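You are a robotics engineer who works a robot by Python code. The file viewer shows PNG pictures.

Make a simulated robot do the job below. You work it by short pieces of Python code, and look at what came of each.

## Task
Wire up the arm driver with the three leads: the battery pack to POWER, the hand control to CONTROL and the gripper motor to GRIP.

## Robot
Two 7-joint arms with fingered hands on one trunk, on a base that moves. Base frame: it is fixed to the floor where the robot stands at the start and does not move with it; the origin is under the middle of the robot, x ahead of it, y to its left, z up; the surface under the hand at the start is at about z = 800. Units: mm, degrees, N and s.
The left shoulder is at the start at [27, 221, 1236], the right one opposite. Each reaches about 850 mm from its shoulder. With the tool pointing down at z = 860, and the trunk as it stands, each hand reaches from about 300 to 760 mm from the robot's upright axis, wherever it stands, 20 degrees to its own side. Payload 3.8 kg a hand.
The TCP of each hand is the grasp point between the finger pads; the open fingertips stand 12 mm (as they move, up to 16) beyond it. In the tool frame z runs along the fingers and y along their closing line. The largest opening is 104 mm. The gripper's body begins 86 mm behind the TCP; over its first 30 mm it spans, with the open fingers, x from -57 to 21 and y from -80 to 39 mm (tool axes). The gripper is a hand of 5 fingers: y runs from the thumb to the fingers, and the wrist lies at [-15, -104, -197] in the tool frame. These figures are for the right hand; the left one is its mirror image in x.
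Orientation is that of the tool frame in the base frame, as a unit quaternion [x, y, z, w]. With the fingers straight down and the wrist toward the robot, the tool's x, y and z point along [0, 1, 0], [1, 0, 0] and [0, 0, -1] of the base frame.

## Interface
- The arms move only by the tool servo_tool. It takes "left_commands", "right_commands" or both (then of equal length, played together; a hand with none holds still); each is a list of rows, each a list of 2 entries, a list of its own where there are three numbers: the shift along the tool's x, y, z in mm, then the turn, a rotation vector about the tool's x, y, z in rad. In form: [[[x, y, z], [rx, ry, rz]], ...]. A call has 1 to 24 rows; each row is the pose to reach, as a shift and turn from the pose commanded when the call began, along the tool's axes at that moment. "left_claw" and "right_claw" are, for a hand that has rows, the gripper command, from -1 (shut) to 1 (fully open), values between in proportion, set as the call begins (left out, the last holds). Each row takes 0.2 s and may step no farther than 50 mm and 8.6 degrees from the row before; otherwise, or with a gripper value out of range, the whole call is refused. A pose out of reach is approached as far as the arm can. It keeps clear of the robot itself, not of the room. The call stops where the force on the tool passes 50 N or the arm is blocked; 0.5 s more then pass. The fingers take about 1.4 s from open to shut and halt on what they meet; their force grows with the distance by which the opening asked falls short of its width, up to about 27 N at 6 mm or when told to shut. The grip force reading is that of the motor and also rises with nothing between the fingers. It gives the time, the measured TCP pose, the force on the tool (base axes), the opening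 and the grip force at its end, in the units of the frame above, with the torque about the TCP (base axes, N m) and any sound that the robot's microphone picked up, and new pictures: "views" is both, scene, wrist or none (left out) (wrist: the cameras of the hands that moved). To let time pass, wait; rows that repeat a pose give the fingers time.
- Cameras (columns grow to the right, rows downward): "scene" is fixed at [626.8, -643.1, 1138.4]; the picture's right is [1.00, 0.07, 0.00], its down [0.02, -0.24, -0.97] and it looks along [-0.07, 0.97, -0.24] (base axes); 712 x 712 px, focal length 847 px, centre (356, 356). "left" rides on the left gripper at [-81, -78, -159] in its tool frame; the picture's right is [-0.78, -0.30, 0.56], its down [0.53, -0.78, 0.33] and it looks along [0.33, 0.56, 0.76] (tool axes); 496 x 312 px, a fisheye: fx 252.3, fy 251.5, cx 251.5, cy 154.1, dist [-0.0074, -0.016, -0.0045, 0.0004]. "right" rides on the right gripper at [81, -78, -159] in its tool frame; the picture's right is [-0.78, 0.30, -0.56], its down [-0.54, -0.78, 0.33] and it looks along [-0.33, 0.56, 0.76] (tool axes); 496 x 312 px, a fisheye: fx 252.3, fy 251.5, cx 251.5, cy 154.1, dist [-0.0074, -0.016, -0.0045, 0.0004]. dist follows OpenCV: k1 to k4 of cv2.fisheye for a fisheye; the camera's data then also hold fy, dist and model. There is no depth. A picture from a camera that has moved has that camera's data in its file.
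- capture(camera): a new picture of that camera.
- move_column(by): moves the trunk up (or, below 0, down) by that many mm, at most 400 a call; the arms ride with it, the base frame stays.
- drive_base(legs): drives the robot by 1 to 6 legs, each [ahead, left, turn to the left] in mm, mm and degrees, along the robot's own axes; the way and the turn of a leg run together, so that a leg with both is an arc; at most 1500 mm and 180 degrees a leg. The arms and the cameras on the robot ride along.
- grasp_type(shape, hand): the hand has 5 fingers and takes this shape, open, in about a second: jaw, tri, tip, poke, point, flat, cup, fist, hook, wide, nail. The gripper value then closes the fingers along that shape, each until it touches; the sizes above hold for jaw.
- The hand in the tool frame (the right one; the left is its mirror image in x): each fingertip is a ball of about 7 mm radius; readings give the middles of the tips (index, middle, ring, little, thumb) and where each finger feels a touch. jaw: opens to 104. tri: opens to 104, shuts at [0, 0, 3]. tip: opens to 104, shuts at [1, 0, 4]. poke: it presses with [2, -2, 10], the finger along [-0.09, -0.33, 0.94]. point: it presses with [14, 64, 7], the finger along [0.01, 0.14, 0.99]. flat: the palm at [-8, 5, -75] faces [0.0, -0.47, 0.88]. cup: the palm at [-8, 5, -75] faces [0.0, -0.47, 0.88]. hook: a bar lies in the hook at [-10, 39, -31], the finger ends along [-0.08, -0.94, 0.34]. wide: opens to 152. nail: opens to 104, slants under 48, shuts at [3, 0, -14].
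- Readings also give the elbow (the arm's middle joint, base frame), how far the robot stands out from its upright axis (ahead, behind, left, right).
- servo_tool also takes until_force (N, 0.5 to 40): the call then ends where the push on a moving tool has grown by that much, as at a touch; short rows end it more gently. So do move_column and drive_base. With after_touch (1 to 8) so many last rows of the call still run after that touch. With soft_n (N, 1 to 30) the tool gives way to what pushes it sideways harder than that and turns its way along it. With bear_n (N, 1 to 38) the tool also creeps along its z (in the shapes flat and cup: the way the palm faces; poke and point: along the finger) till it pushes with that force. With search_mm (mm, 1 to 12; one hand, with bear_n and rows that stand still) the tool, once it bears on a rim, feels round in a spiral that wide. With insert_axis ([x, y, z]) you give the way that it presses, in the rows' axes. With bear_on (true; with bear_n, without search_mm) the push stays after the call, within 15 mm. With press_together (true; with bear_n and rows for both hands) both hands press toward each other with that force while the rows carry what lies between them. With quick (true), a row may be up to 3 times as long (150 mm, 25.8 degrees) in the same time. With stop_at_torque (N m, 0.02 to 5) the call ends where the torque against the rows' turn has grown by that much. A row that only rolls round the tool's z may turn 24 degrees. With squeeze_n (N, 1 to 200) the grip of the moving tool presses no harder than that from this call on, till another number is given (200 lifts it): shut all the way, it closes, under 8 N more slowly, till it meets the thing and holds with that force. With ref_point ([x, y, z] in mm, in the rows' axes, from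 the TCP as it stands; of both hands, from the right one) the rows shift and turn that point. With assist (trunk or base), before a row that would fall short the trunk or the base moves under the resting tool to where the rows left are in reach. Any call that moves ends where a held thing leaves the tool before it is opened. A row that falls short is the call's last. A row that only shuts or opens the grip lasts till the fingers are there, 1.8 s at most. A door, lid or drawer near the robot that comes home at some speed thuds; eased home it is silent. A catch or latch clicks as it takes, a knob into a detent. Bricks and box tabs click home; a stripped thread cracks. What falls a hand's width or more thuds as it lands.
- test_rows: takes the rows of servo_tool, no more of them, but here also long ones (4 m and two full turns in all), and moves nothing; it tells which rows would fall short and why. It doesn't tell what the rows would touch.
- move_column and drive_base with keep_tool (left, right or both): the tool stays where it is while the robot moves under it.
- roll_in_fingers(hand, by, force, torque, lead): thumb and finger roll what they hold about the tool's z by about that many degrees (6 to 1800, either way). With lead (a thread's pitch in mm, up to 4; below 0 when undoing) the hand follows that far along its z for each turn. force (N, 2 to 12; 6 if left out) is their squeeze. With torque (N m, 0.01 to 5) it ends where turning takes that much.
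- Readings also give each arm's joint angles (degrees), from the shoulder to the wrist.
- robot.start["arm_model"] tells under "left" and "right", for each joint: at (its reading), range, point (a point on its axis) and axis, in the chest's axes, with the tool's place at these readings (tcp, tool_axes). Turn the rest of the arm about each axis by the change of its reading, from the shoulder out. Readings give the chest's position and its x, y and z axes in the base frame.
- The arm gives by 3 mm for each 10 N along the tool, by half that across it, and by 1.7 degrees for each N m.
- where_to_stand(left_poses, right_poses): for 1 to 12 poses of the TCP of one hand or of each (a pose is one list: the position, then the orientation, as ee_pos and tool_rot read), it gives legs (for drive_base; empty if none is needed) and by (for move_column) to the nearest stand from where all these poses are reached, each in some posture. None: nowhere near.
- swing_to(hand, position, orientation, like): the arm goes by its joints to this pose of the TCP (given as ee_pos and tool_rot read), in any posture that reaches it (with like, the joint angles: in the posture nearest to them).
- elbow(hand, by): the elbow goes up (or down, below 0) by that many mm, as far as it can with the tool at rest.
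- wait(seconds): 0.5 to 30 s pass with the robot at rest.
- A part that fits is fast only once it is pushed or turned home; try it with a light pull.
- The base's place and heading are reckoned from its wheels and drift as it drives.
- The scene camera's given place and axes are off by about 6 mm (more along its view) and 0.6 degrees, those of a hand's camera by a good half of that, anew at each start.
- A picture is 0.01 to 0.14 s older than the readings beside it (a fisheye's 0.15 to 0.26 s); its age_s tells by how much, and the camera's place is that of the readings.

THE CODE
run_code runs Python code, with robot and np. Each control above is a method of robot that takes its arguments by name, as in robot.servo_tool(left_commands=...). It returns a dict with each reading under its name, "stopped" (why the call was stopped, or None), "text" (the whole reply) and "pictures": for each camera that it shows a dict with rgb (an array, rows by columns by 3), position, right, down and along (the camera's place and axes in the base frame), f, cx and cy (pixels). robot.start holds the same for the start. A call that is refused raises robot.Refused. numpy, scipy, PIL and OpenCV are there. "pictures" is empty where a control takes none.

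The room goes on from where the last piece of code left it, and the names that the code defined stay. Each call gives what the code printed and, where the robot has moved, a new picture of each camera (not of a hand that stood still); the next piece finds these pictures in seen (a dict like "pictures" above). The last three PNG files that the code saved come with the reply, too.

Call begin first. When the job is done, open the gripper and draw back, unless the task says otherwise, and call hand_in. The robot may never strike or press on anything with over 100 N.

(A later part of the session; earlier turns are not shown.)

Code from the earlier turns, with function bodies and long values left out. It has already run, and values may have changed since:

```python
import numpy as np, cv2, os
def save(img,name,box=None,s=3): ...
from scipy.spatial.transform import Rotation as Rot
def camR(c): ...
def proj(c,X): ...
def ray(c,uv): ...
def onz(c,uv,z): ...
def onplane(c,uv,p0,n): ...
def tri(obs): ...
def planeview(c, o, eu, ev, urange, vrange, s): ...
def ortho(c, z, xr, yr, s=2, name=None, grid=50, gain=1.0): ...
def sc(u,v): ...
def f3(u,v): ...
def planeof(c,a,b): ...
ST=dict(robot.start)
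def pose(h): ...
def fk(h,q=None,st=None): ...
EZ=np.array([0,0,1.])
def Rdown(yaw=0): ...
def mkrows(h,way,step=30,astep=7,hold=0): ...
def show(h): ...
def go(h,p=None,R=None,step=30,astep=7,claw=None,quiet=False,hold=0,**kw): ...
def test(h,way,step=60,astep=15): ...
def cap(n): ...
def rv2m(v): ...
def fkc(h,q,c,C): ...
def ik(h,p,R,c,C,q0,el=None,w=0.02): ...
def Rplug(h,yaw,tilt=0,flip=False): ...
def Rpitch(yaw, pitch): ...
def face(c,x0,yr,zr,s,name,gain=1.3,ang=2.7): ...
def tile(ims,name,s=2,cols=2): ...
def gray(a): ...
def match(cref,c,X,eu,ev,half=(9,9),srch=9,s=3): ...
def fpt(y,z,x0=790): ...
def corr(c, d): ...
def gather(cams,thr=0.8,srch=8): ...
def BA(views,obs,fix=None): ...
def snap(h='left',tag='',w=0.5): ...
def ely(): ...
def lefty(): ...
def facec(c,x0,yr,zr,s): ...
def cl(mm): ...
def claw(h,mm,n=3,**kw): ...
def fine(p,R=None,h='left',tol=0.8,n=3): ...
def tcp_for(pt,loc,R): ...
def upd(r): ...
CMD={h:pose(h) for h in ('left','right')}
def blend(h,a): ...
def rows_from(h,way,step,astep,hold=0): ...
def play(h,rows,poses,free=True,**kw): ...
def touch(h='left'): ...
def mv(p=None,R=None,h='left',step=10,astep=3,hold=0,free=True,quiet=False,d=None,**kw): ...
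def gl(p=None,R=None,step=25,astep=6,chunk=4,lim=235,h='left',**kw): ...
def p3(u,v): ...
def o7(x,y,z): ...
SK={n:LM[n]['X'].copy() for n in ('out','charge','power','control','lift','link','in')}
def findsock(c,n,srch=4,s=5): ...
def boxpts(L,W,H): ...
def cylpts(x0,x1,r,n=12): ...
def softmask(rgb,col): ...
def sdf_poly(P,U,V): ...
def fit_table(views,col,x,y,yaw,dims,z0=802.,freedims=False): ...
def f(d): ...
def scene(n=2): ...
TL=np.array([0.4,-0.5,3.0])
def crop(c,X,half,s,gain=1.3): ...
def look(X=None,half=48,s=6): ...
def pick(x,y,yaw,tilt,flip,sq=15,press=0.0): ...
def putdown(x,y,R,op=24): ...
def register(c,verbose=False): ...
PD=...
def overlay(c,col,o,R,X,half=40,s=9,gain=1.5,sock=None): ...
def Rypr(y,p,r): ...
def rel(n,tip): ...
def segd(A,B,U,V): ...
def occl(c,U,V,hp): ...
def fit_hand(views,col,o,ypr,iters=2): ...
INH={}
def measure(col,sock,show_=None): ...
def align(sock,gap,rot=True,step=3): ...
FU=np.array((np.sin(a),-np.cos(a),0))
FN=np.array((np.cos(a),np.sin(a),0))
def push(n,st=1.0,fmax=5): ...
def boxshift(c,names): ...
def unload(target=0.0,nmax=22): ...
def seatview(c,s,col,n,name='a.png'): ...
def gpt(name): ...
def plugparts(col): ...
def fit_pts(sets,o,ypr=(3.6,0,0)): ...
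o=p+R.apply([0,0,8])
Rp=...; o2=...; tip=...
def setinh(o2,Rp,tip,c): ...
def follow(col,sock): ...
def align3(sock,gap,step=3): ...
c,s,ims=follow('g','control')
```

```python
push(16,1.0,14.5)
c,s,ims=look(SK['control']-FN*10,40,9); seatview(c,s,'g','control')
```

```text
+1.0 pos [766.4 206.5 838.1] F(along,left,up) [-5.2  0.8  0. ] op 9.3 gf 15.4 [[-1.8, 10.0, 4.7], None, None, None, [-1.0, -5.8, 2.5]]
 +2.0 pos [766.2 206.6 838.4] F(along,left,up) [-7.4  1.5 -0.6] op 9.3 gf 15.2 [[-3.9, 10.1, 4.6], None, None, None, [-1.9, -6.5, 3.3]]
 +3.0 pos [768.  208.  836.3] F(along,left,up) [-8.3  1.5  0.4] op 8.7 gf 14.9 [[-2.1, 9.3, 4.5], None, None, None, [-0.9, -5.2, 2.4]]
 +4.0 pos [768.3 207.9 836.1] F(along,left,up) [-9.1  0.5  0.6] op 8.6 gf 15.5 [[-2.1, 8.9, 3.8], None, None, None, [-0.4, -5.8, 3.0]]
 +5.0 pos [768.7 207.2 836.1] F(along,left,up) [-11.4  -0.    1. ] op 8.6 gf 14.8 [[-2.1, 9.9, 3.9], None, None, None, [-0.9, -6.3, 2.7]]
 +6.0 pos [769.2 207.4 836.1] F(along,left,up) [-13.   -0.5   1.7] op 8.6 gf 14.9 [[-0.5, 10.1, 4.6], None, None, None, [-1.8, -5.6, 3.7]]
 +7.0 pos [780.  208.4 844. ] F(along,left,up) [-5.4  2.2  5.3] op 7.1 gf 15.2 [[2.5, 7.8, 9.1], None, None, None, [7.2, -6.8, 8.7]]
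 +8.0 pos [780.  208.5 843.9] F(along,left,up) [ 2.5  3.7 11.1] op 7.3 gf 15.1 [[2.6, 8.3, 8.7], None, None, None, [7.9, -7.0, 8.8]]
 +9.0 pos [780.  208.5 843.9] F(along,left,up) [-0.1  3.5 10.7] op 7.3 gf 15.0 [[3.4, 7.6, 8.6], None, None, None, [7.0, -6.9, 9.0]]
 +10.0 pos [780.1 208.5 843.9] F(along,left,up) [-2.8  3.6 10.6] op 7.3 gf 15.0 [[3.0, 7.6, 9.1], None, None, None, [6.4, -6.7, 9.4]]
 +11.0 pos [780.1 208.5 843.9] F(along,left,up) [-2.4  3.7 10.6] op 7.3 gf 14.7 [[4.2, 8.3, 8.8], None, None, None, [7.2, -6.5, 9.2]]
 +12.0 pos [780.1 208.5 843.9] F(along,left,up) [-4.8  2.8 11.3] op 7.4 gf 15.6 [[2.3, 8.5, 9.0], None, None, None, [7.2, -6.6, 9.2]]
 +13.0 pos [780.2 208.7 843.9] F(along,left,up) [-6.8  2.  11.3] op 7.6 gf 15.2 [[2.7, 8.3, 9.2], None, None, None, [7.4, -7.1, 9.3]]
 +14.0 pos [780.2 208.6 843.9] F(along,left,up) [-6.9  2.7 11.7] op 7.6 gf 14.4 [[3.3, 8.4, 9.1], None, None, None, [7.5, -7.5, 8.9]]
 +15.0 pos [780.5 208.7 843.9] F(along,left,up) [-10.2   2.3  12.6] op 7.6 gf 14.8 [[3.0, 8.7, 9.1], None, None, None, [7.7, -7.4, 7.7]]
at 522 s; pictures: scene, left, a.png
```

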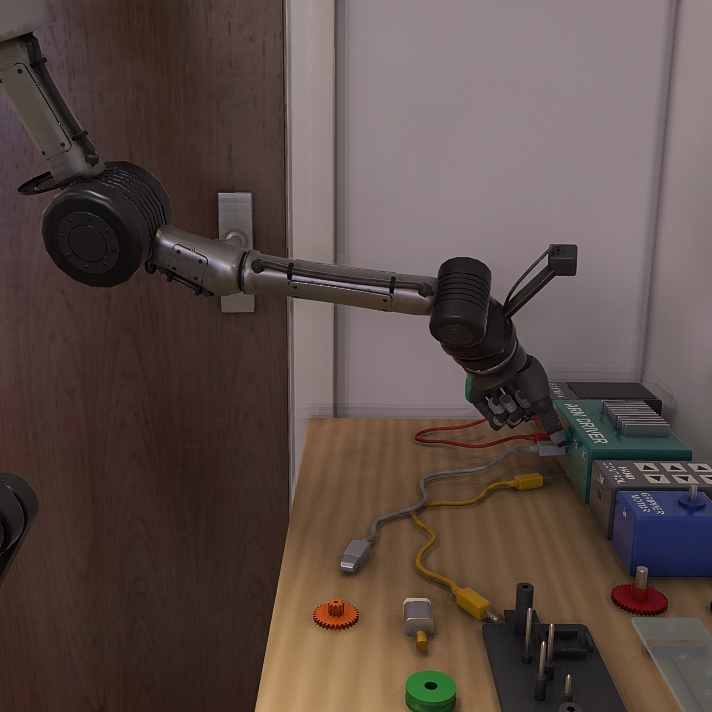

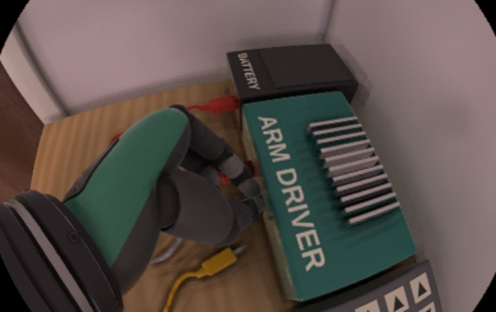

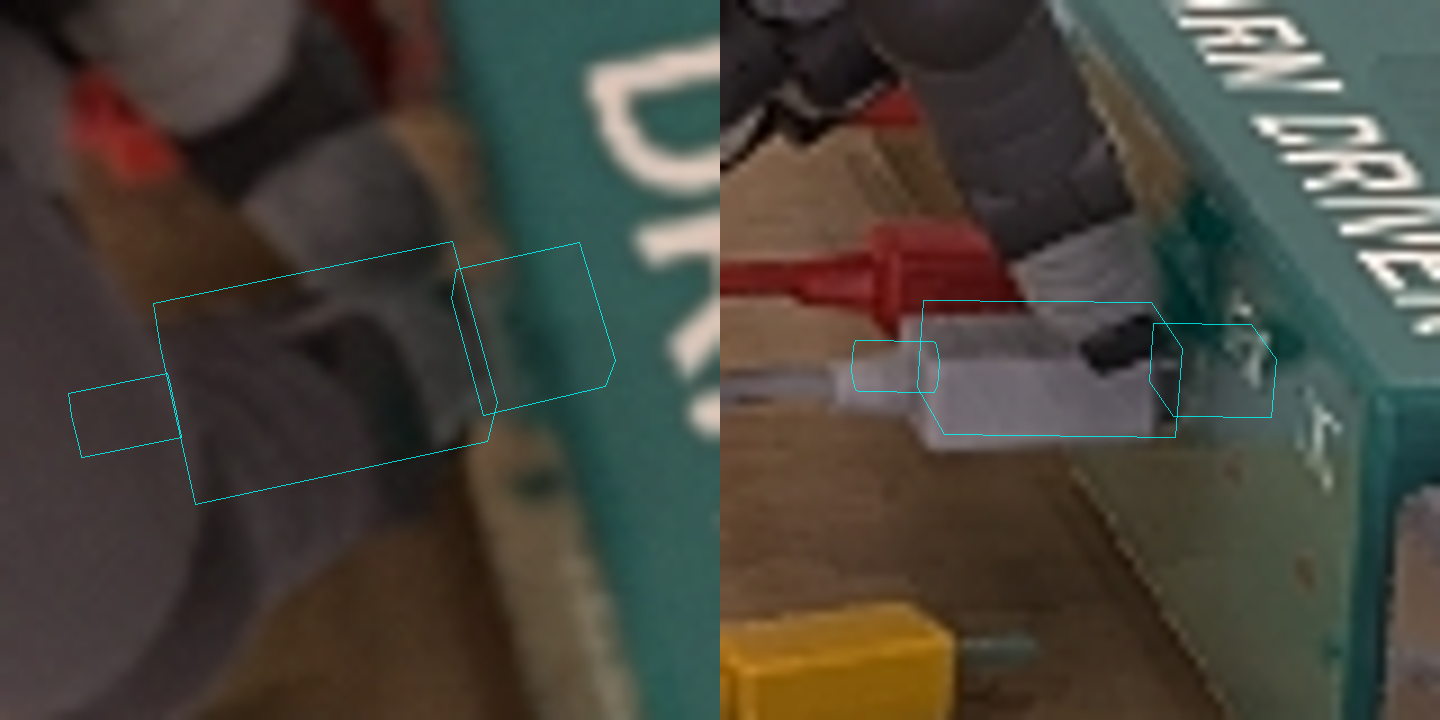

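```python
print(CMD['left'][0])
p,R=pose('left')
mv(p-FN*1.5+EZ*0.5,None,step=1.5,hold=2,free=False)
claw('left',20)
mv(d=-FN*8+EZ*6,step=2,hold=1)
c,s,ims=look(SK['control']-FN*10,40,9); seatview(c,s,'g','control'); print(ST['left_mean force'],touch())
```

```text
[783.6 207.8 836.2]
mv -> [780.5 208.5 844.4] err [ 1.5 -0.   0. ] 0.3 F [ 0.9  2.3 -0.6] el 122.5 op 7.6 touch [[3.1, 8.5, 9.3], None, None, None, [8.3, -7.6, 8.8]]
claw 20 open 22.8 gf 0.1 tips [[-1.0, 17.0, 4.1], [8.4, -3.5, -46.8], [24.2, -6.9, -55.8], [37.3, -8.7, -62.1], [-0.2, -18.0, 3.1]] [('left_touch', [None, None, None, None, [-3.3, -22.5, 13.1]])]
mv -> [772.2 206.7 849.6] err [ 1.2 -1.3 -0.8] 0.1 F [ 0.4  0.2 -0.4] el 124.1 op 22.2 touch None
[0.08, -0.05, -0.05] None
at 528 s; pictures: scene, left, a.png
```

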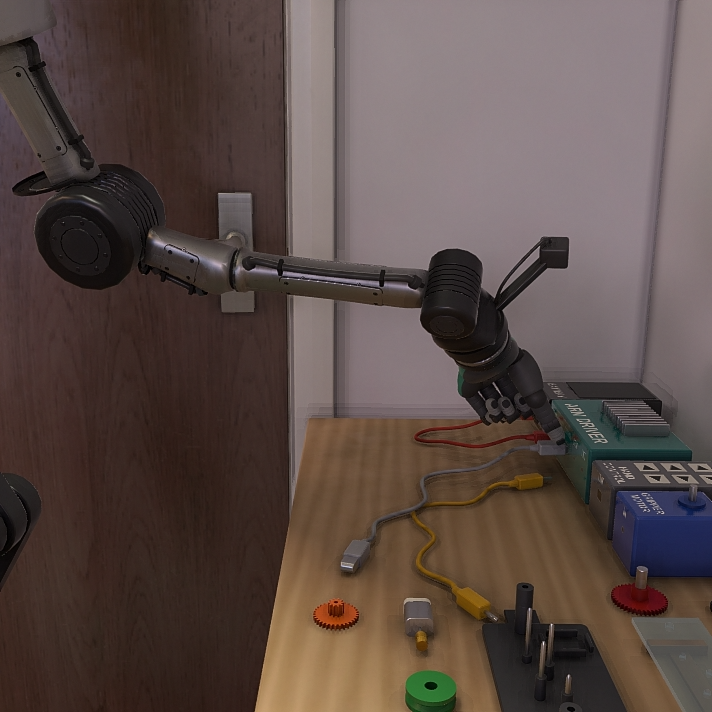

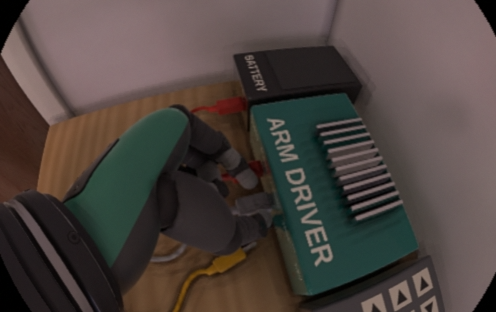

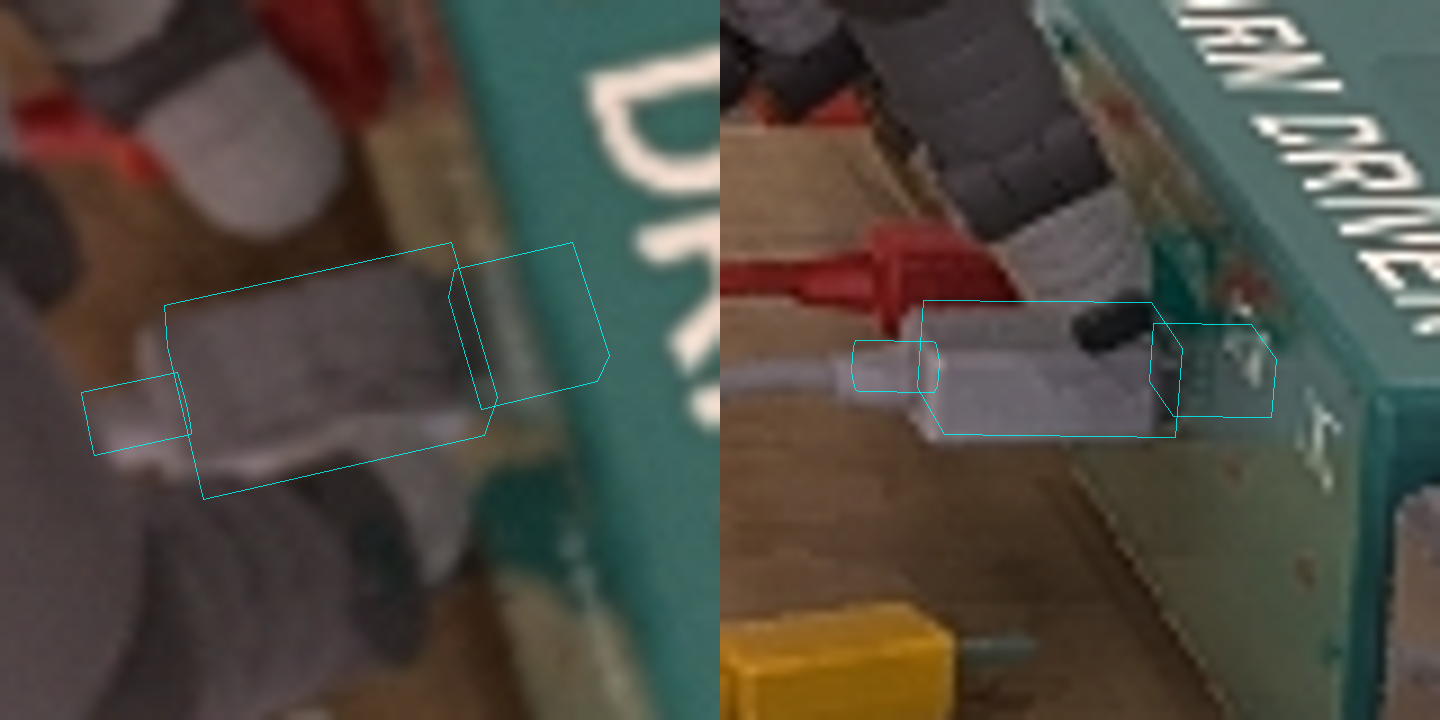

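```python
Ri=Rplug('left',3.6,35)
g=SK['control']-FN*20.5+FU*0.8+EZ*(-0.6)
mv(tcp_for(g+EZ*14,TL,Ri),Ri,step=2,astep=2,hold=2)
c,s,ims=look(SK['control']-FN*10,40,9)
r=mv(tcp_for(g,TL,Ri),Ri,step=1,until_force=2.5)
mv(hold=2,free=False)
p,R=pose('left'); print([rel('control',q) for q in p+R.apply(np.array(ST['left_fingertips'])[[0,4]])])
c,s,im2=look(SK['control']-FN*10,40,9); tile(ims+im2,'a.png',1)
```

```text
mv -> [766.6 207.9 845.7] err [-0.7 -0.1 -0.1] 0.4 F [-0.1  0.2 -0.1] el 127.4 op 22.2 touch None
mv -> [767.5 206.5 831.5] err [ 0.2 -1.5 -0.3] 0.4 F [-0.1 -0.5  0.9] el 124.6 op 21.6 touch [[0.5, 27.3, -3.5], None, None, None, None]
mv -> [767.5 206.1 831.6] err [ 0.1 -1.6 -0.1] 0.3 F [-0.2 -1.3  0.6] el 124.6 op 19.7 touch [[1.0, 28.9, -3.1], None, None, None, None]
[array([-19.9,  14.7,  -1.4]), array([-20. , -20.2,  -0.6])]
at 534 s; pictures: scene, left, a.png
```

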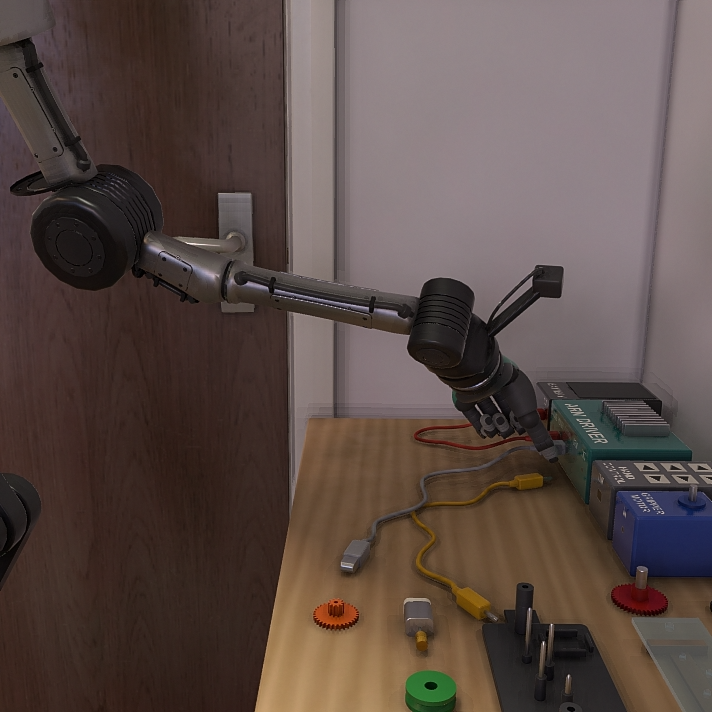

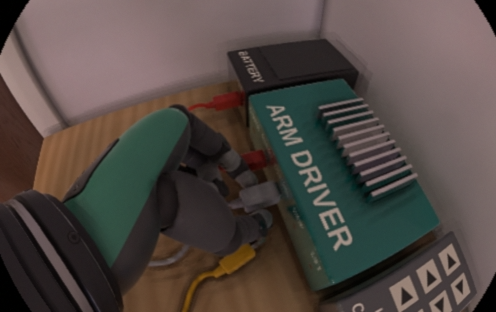

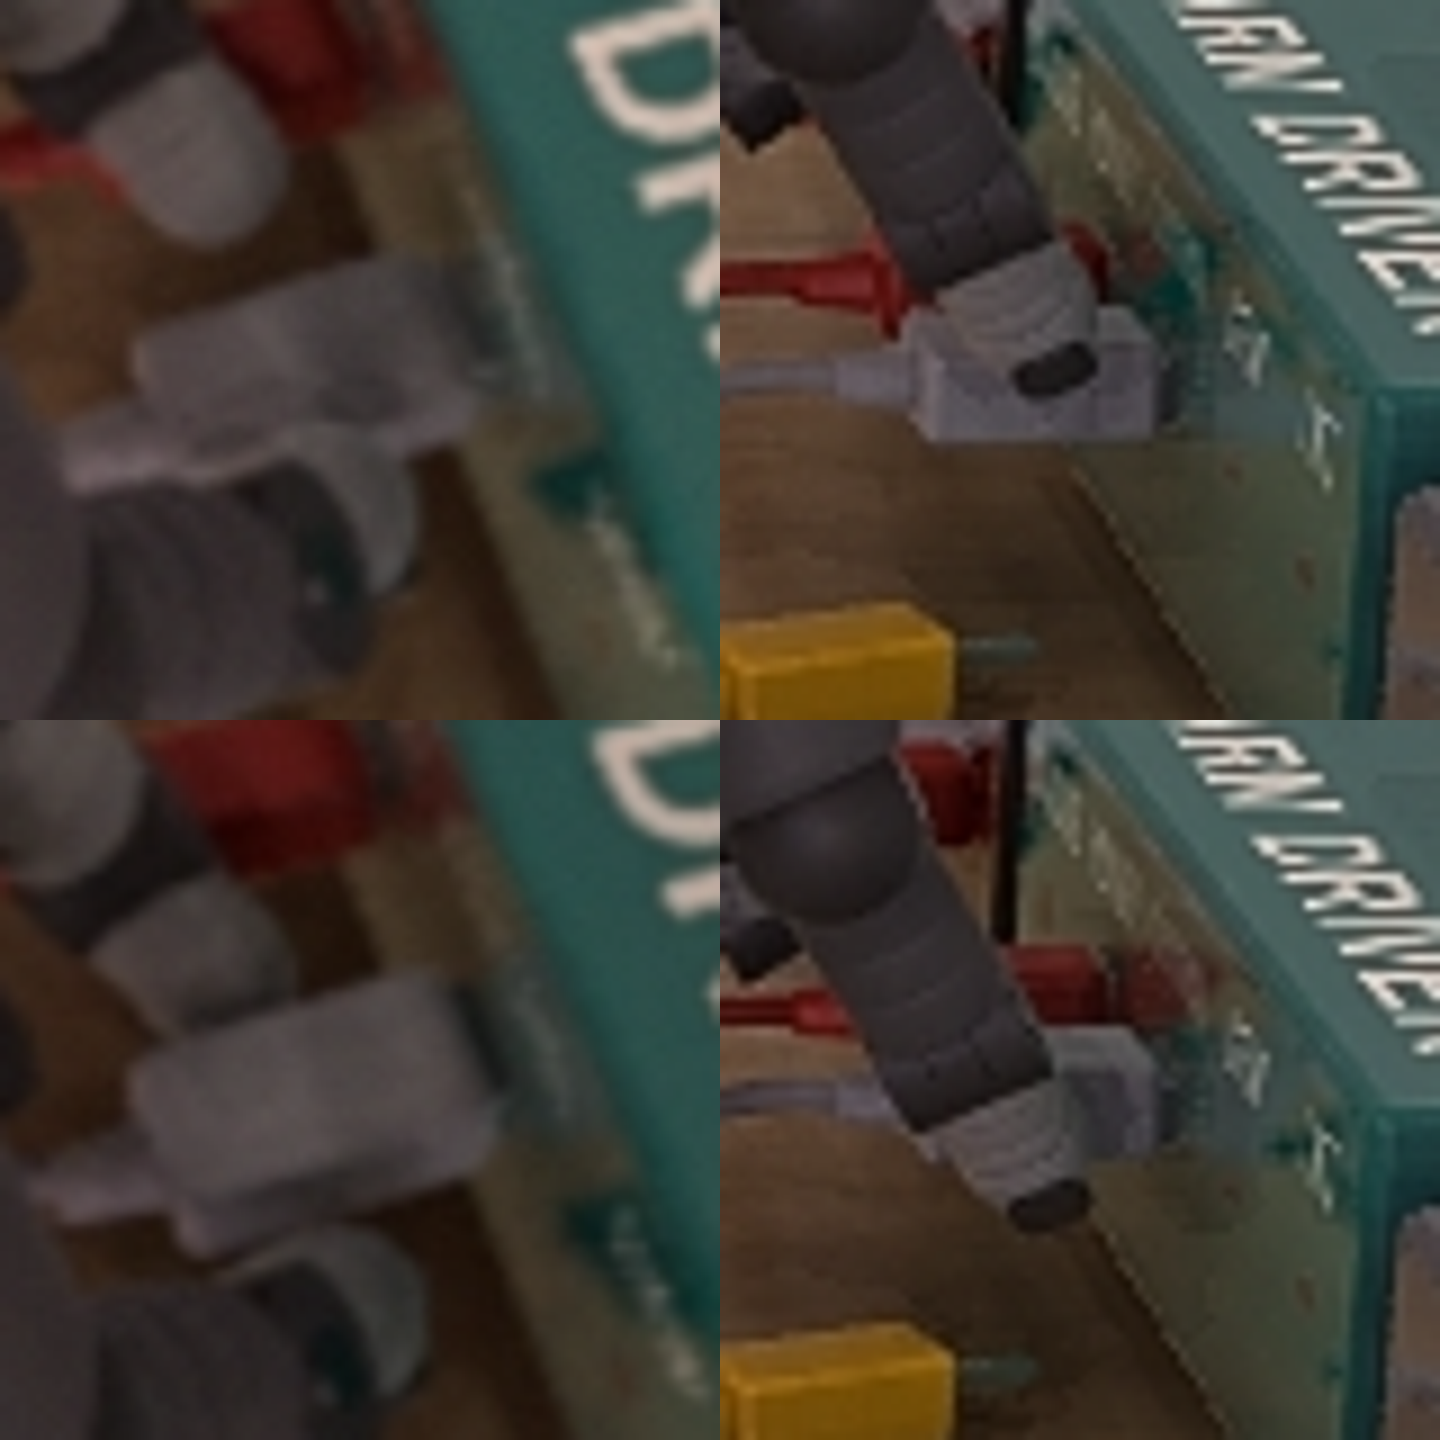

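```python
claw('left',None,n=4,squeeze_n=27)
r=mv(d=-FU*1.2+EZ*0.6,step=0.5,hold=3,free=False); print(ST['left_grasp_force'])
def push(n,st=1.0,fmax=5,center=True):
    p0=pose('left')[0]
    for i in range(n):
        F=np.array(ST.get('left_mean force',[0,0,0])); lat=np.zeros(3)
        if center and i>0:
            l=-F@FU; lat=-FU*np.clip(l*0.12,-0.25,0.25)*(abs(l)>1.0)
        r=mv(d=FN*st+lat,step=st/2,hold=3,free=False,quiet=True)
        F=np.array(r['left_mean force']); p=pose('left')[0]
        print(' +%.1f'%((i+1)*st),'pos',p,'F(along,left,up)',np.array([F@FN,-F@FU,F[2]]),'gf',ST['left_grasp_force'],touch())
        if np.linalg.norm(F)>fmax or r['stopped']: break
        if np.linalg.norm(p-p0)>5.5: print('JUMP'); break
        p0=p
push(16,1.0,17)
c,s,ims=look(SK['control']-FN*10,40,9); seatview(c,s,'g','control')
```

```text
claw None open 11.9 gf 27.1 tips [[-1.0, 13.3, 3.6], [7.8, -3.4, -59.3], [25.6, -4.8, -65.1], [37.1, -5.6, -71.3], [0.0, -10.0, 2.5]] [('left_touch', [[-1.2, 9.2, 2.7], None, None, None, [0.4, -7.4, 2.4]])]
mv -> [766.9 207.5 832.5] err [-0.4 -1.4  0.2] 0.3 F [-0.2 -1.  -0.4] el 124.6 op 11.8 touch [[-1.5, 8.4, 2.9], None, None, None, [-0.1, -7.3, 2.5]]
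26.6
 +1.0 pos [767.2 207.5 833. ] F(along,left,up) [-2.1 -0.2 -0.8] gf 27.0 [[-1.0, 9.1, 2.9], None, None, None, [0.1, -7.1, 2.0]]
 +2.0 pos [767.5 207.5 833.3] F(along,left,up) [-3.2 -0.5 -0.8] gf 26.8 [[-0.8, 9.5, 3.2], None, None, None, [0.7, -7.1, 2.7]]
 +3.0 pos [767.8 207.6 833.3] F(along,left,up) [-5.  -0.4 -0.8] gf 27.3 [[-0.9, 8.5, 3.4], None, None, None, [-0.3, -6.8, 2.0]]
 +4.0 pos [769.3 208.2 833. ] F(along,left,up) [-6.9 -0.7 -0.8] gf 26.4 [[-0.3, 8.4, 2.8], None, None, None, [0.0, -6.3, 1.4]]
  >> heard: snap
 +5.0 pos [769.3 209.1 832.9] F(along,left,up) [-8.4 -0.5  0. ] gf 26.6 [[-0.1, 8.4, 2.7], None, None, None, [-0.7, -7.0, 2.7]]
 +6.0 pos [769.5 208.9 832.9] F(along,left,up) [-8.6 -1.   0.2] gf 27.0 [[-0.9, 9.1, 2.4], None, None, None, [-0.8, -7.2, 2.2]]
 +7.0 pos [770.7 208.  832.6] F(along,left,up) [-8.9 -1.3 -0.3] gf 27.5 [[-1.0, 8.6, 2.9], None, None, None, [-0.5, -6.9, 1.1]]
 +8.0 pos [771.  207.8 832.4] F(along,left,up) [-11.9  -1.8  -0.8] gf 27.4 [[-1.2, 9.5, 3.2], None, None, None, [-0.1, -6.8, 2.3]]
 +9.0 pos [771.  207.7 832.3] F(along,left,up) [-12.1  -1.8  -0.2] gf 26.9 [[-1.1, 8.8, 2.7], None, None, None, [-0.1, -7.1, 2.7]]
 +10.0 pos [770.7 208.5 830.3] F(along,left,up) [-15.5  -3.   -0. ] gf 26.9 [[-1.2, 8.6, 2.5], None, None, None, [0.9, -7.0, 1.4]]
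 +11.0 pos [770.8 208.3 830.5] F(along,left,up) [-15.7  -2.2  -0. ] gf 27.4 [[-0.9, 8.9, 3.0], None, None, None, [0.5, -6.1, 2.1]]
 +12.0 pos [772.7 208.1 830.9] F(along,left,up) [-16.5  -2.4  -0.1] gf 27.0 [[-0.9, 8.6, 3.3], None, None, None, [0.9, -7.4, 1.6]]
 +13.0 pos [773.2 208.  831.2] F(along,left,up) [-17.5  -0.9  -0.3] gf 26.7 [[-1.0, 8.8, 2.4], None, None, None, [2.3, -7.4, 2.0]]
at 554 s; pictures: scene, left, a.png
```

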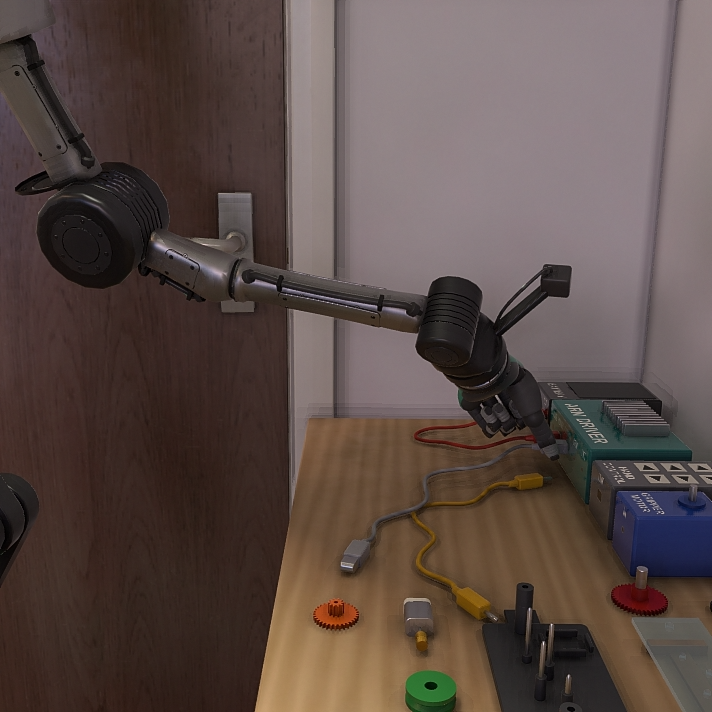

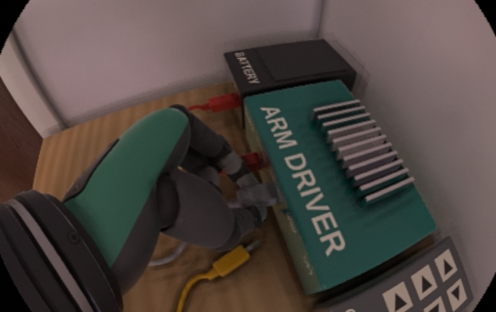

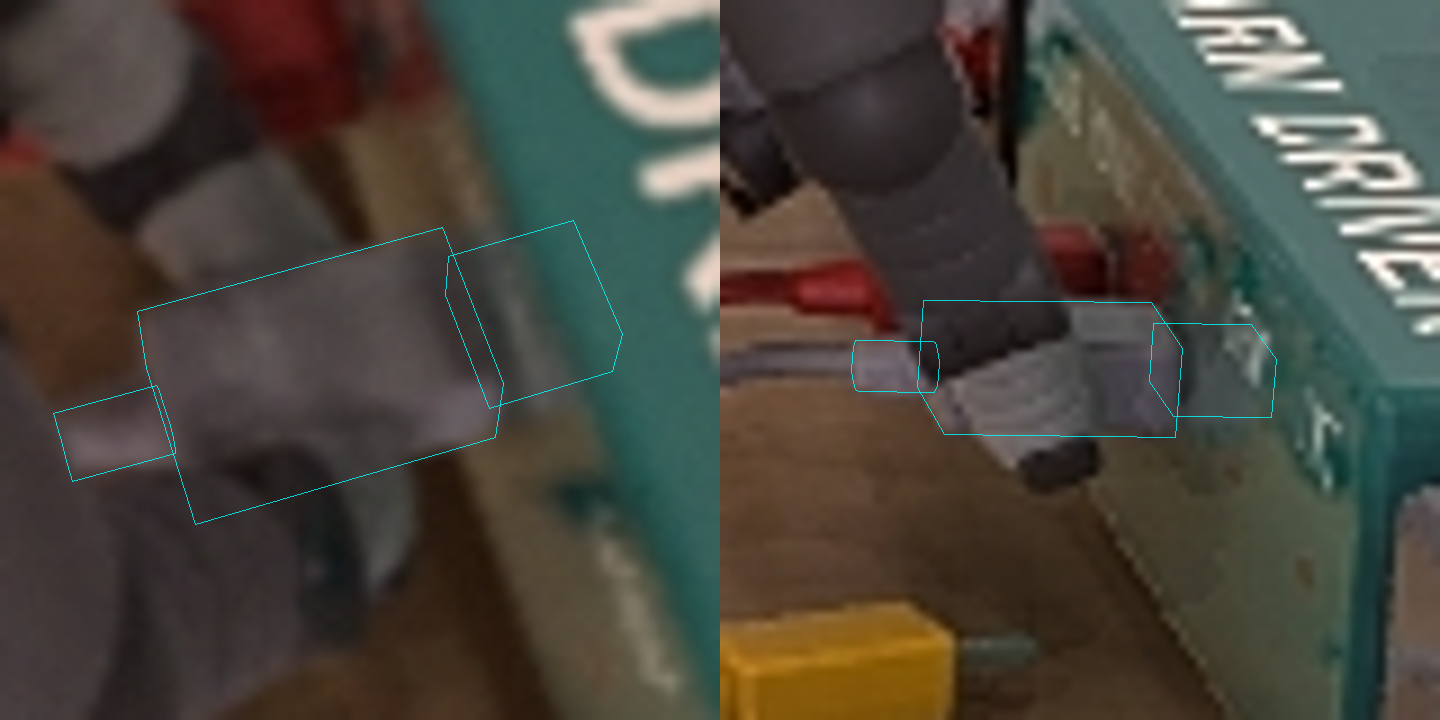

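```python
mv(d=-FN*6,step=1,hold=2,free=False); unload(1.5)
mv(d=FN*1.2,hold=2,free=False)
claw('left',15); claw('left',21)
blend('left',0.5)
mv(d=FU*0.8,hold=1)
mv(d=-FN*4+EZ*30,step=2,until_force=4)
c,s,ims=look(SK['control']-FN*10,40,9); seatview(c,s,'g','control')
gl((720,180,900),None,chunk=3,lim=215)
gl((650,80,890),Rplug('left',-60,25),chunk=3,lim=205)
claw('left',28)
gl((595,20,860),Rplug('left',-105,25),chunk=3,lim=205)
c=snap(); s=scene(); ortho(c,811,(520,660),(-90,70),6,'b.png',grid=10,gain=1.1)
save(s['rgb'],'c.png',(300,380,650,650),4)
```

```text
mv -> [771.  207.3 831.7] err [-3.4 -0.7 -0.6] 0.3 F [-8.5 -0.7  0.1] el 124.9 op 11.9 touch [[-1.4, 9.1, 2.8], None, None, None, [-0.8, -6.8, 2.1]]
 -1 [770.6 207.3 831.8] [-6.9 -0.4 -0.1]
 -2 [770.5 207.3 831.9] [-6.1 -1.2  0.1]
 -3 [770.  207.4 833.5] [-4.4 -0.3 -0.5]
 -4 [769.8 207.3 833.7] [-2.3 -0.7  0.1]
 -5 [769.5 207.2 833.5] [-0.5 -0.2 -0.1]
 -6 [769.5 207.2 833.6] [1.3 0.2 0.4]
 -7 [770.6 207.2 832.7] [ 3.2  0.1 -0.1]
mv -> [770.7 207.2 832.8] err [ 2.1 -0.5  0.5] 0.2 F [ 2.7 -0.3  0.2] el 121.4 op 11.4 touch [[-0.6, 8.6, 2.7], None, None, None, [-1.4, -7.2, 1.5]]
claw 15 open 15.8 gf 0.1 tips [[0.1, 14.8, 3.8], [7.7, -2.1, -58.7], [25.1, -3.8, -65.9], [37.1, -5.6, -71.3], [-1.5, -14.0, 2.7]] [('left_touch', [[-0.6, 9.1, 4.1], None, None, None, [-0.7, -6.5, 3.0]])]
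claw 21 open 23.7 gf 0.0 tips [[0.1, 16.9, 4.0], [7.7, -2.1, -58.7], [25.1, -3.8, -65.9], [37.1, -5.6, -71.3], [-1.0, -16.1, 1.9]] [('left_touch', [[0.6, 28.7, -2.1], None, None, None, None])]
mv -> [767.5 206.6 833.5] err [-0.2  0.4  0.9] 0.2 F [-0.7 -1.   0.4] el 124.3 op 23.6 touch [[0.7, 29.2, -2.1], None, None, None, None]
mv -> [763.9 207.6 863.6] err [0.2 1.6 0.8] 0.1 F [ 0.9  0.3 -0.1] el 129.9 op 21.2 touch None
left p [719.9 180.1 901.4] elb [ 278.1  134.6 1055.9] q [  1.4  18.4 -11.4  97.8 -28.1 -78.  121.8] F [-0.2 -0.4  0. ] open 21.2 gf 0.0
   err [-0.1  0.1  1.4] 0.06 leftmost 222 touch None
   elbow lowered 206.4 -> 112.7
left p [652.1  81.5 889.7] elb [ 193.   192.6 1084.4] q [-17.8  30.3  -5.3 114.7  10.8 -49.6  60.5] F [ 0.  -0.4  0.4] open 21.2 gf 0.1
   err [ 2.1  1.5 -0.3] 0.38 leftmost 264 touch None
claw 28 open 28.1 gf 0.1 tips [[0.4, 20.9, 3.4], [8.4, -3.3, -46.7], [25.0, -6.6, -55.1], [36.5, -7.9, -61.8], [0.4, -22.6, 3.1]] []
   elbow lowered 238.7 -> 180.2
   elbow lowered 224.6 -> 141.1
left p [594.5  18.9 861. ] elb [ 191.7  161.8 1068.7] q [-17.   22.7   0.9 107.1  53.  -56.3 -10.9] F [ 0.   0.3 -0.7] open 28.1 gf 0.0
   err [-0.5 -1.1  1. ] 0.11 leftmost 224 touch None
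at 585 s; pictures: scene, left, a.png, b.png, c.png
```

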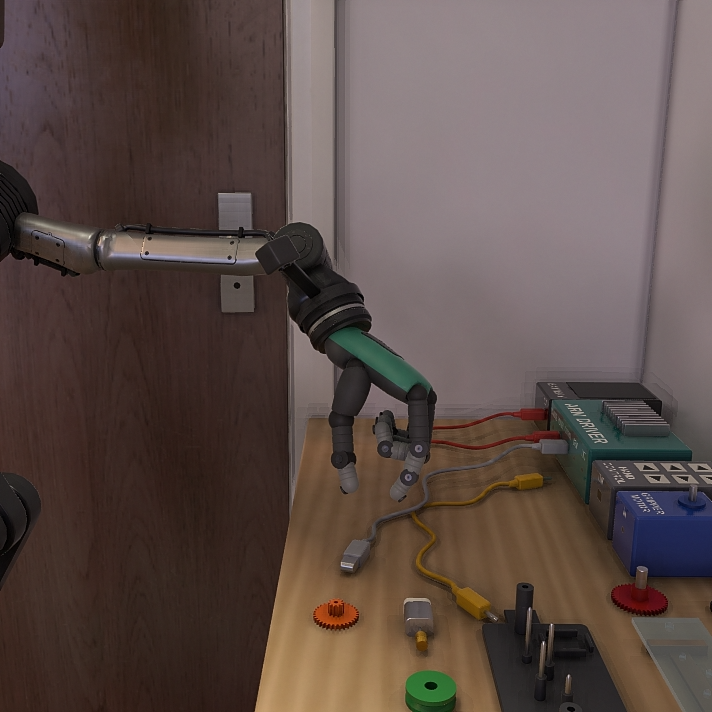

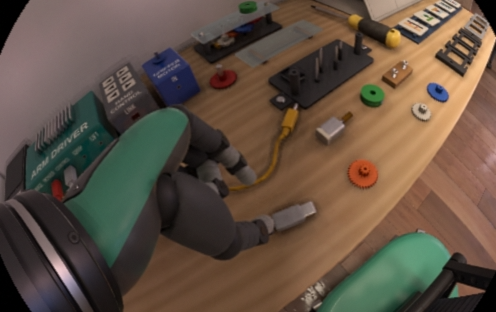

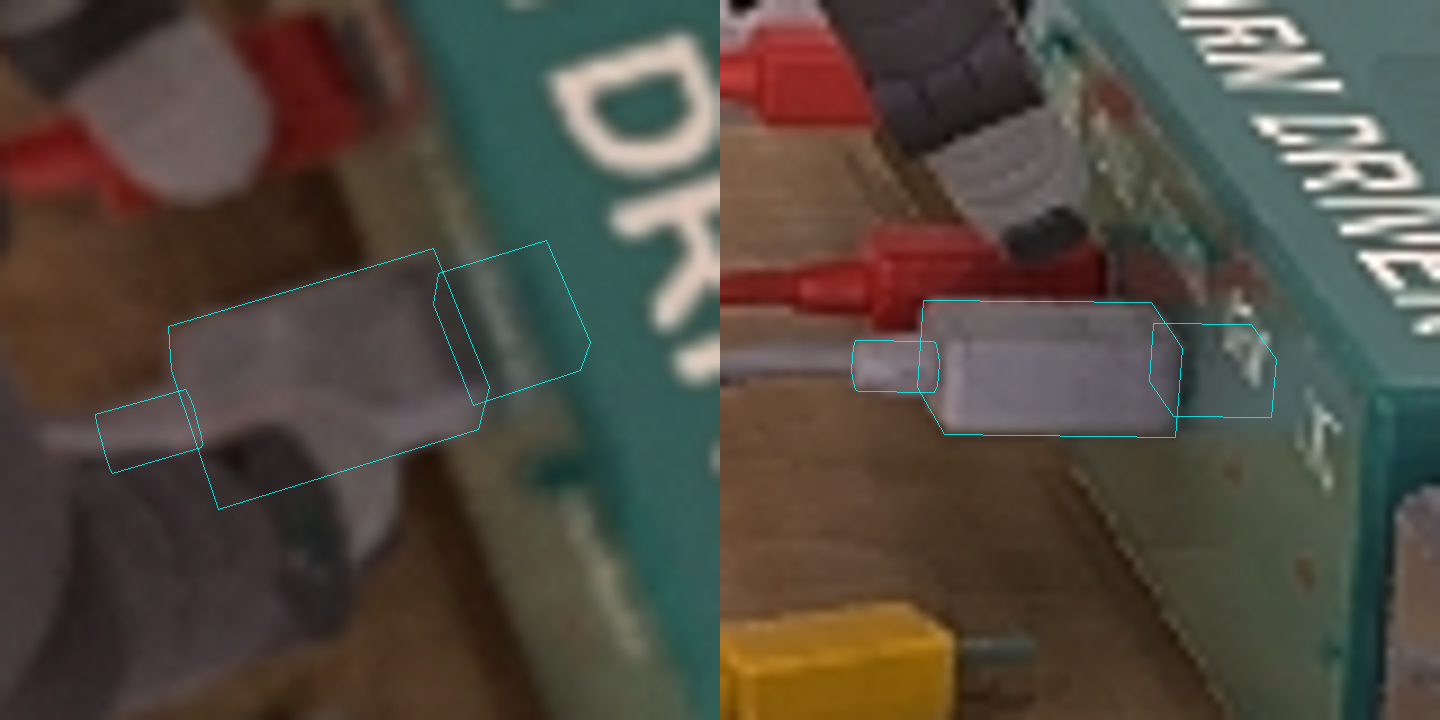

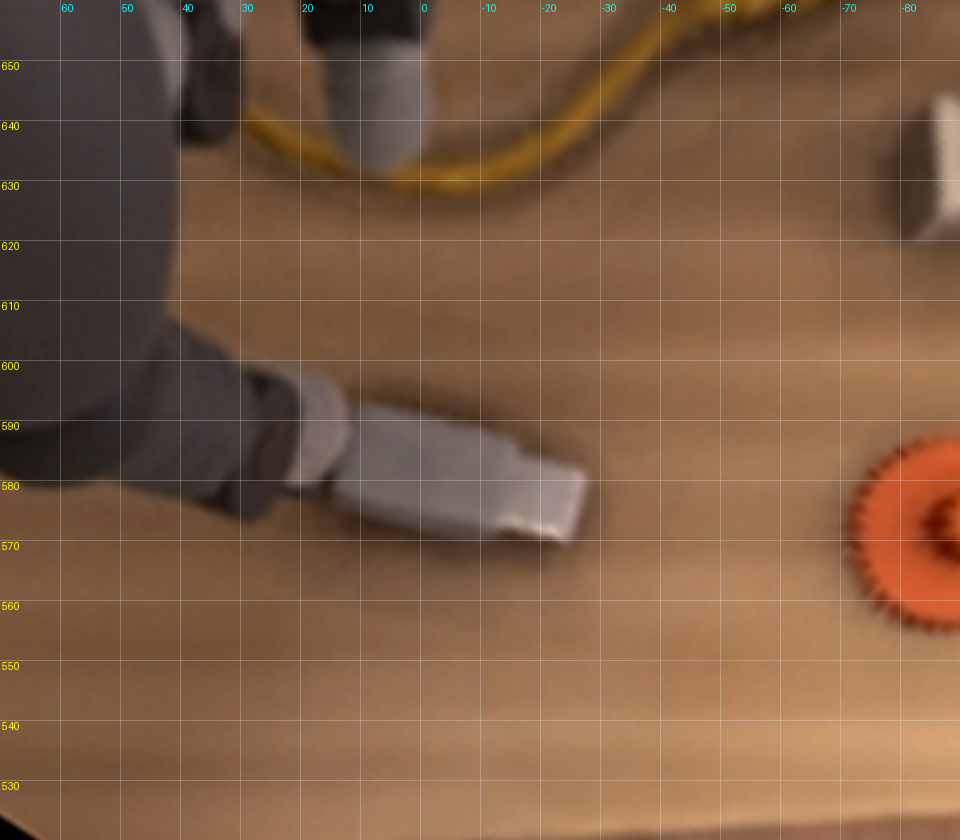

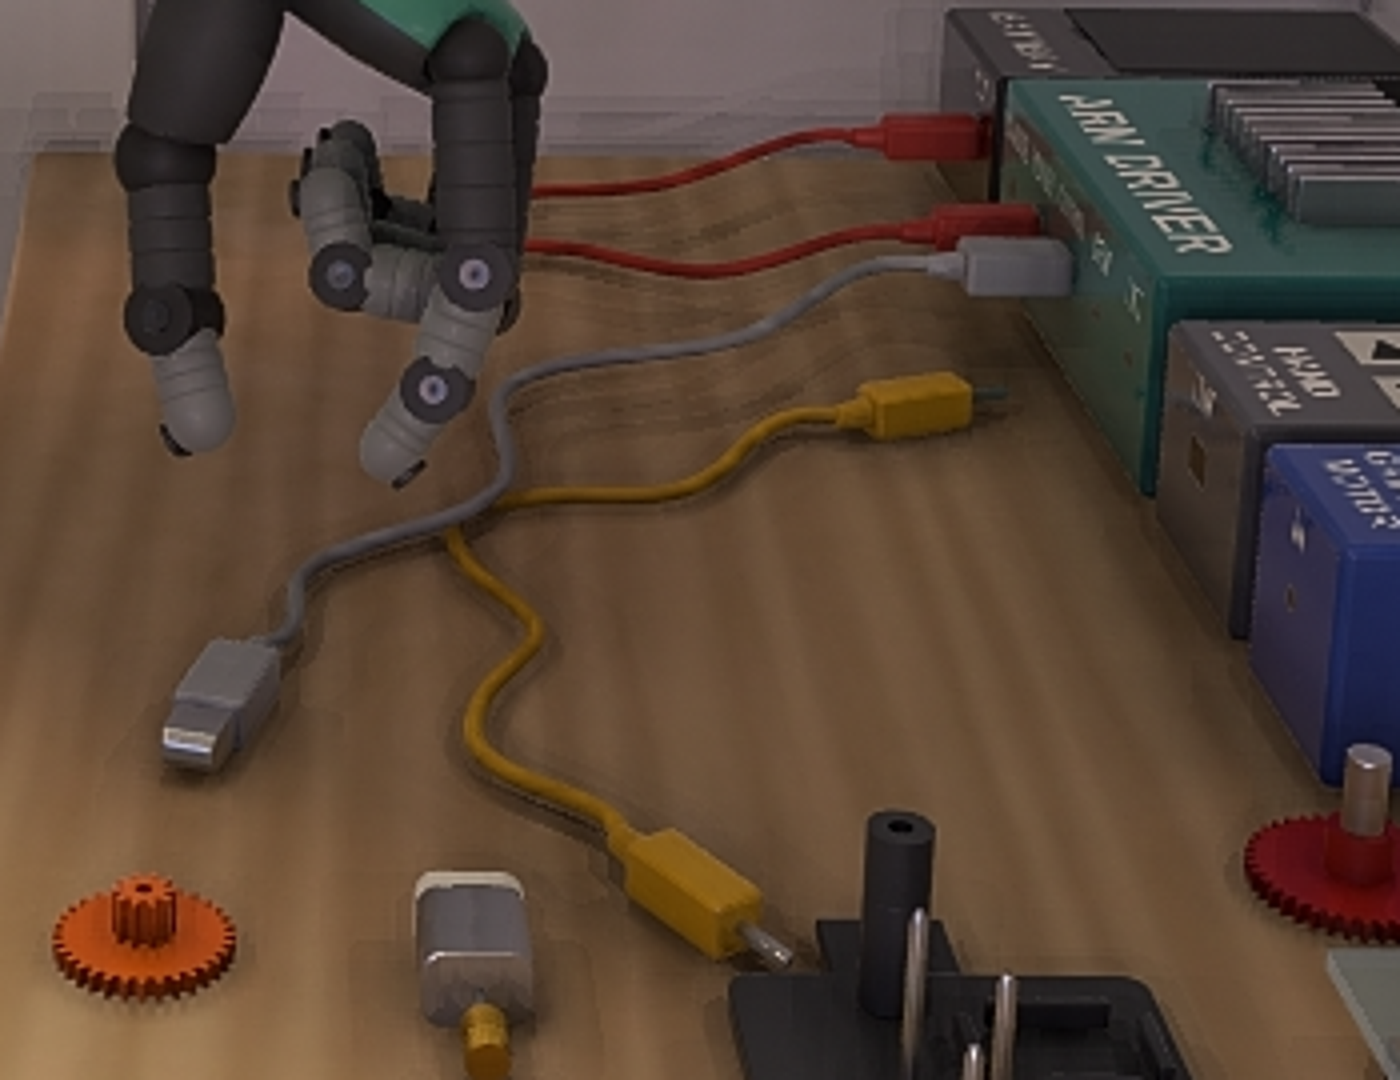

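```python
gl((584,4,838),Rplug('left',-104,33),chunk=2,lim=205)
c=snap(); im0=ortho(c,811,(550,620),(-40,30),8,None,grid=10,gain=1.1)
pick(582.4,0,-104,33,False,sq=15)
mv(d=(2,6,22),step=5,hold=1)
gl((600,15,840),Rplug('left',-88,33),step=10,astep=4,lim=205)
c,s,ims=look(None,35,8); print(ST['left_grasp_force'],ST['left_fingertips'],touch())
tile([im0]+ims,'a.png',1,3)
```

```text
left p [584.4   4.2 838.6] elb [ 190.5  150.9 1064.3] q [-17.2  20.7   1.2 100.8  62.7 -54.2 -16.7] F [-0.3 -0.1  0.1] open 28.1 gf 0.0
   err [0.4 0.2 0.6] 0.26 leftmost 211 touch None
mv -> [583.7   1.  828.2] err [ 0.5 -0.1  1.5] 0.1 F [ 1.2 -0.3  0.2] el 147.8 op 28.1 touch None
mv -> [584.3  -0.3 818.6] err [ 1.1 -1.4 -1.1] 0.1 F [-0.2  0.   0.1] el 144.0 op 28.1 touch None
STOPPED: stopped in row 9 (left hand): the force on the tool changed by as much as was asked; the commanded pose now lies on the row's line, as far along as the tool got
mv -> [582.7   1.9 812.6] err [-0.5  0.8  4.9] 0.1 F [-0.6  0.9  1. ] el 144.8 op 28.1 touch [None, None, None, None, [6.0, -24.7, 10.9]]
tips [[602.6, -4.6, 809.6], [560.4, 6.0, 809.8]]
claw None open 13.5 gf 7.4 tips [[-0.6, 11.5, 3.6], [8.6, -3.3, -54.6], [25.0, -7.3, -60.4], [37.2, -7.3, -66.8], [0.1, -14.6, 2.8]] [('left_touch', [[-0.3, 6.2, 3.9], None, None, None, [0.0, -10.1, 4.3]])]
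mv -> [585.4   7.9 834.9] err [0.7 0.  0.3] 0.1 F [-0.6 -0.2  0.8] el 154.5 op 12.6 touch [[-0.9, 7.0, 4.1], None, None, None, [-0.1, -9.1, 2.9]]
left p [599.9  15.  840.7] elb [ 166.6  123.1 1058.5] q [-21.2  14.5   4.  105.2  49.3 -47.   -2.2] F [ 0.4  0.8 -0.8] open 12.6 gf 6.9
   err [-0.1  0.   0.7] 0.33 leftmost 189 touch [[-0.9, 6.9, 4.0], None, None, None, [-0.5, -8.7, 3.4]]
6.7 [[-0.6, 11.5, 3.6], [7.8, -1.9, -59.3], [25.4, -4.0, -65.6], [37.3, -5.8, -71.1], [0.1, -14.6, 2.8]] [[-0.6, 6.5, 3.5], None, None, None, [-0.4, -8.8, 2.3]]
at 595 s; pictures: scene, left, a.png
```

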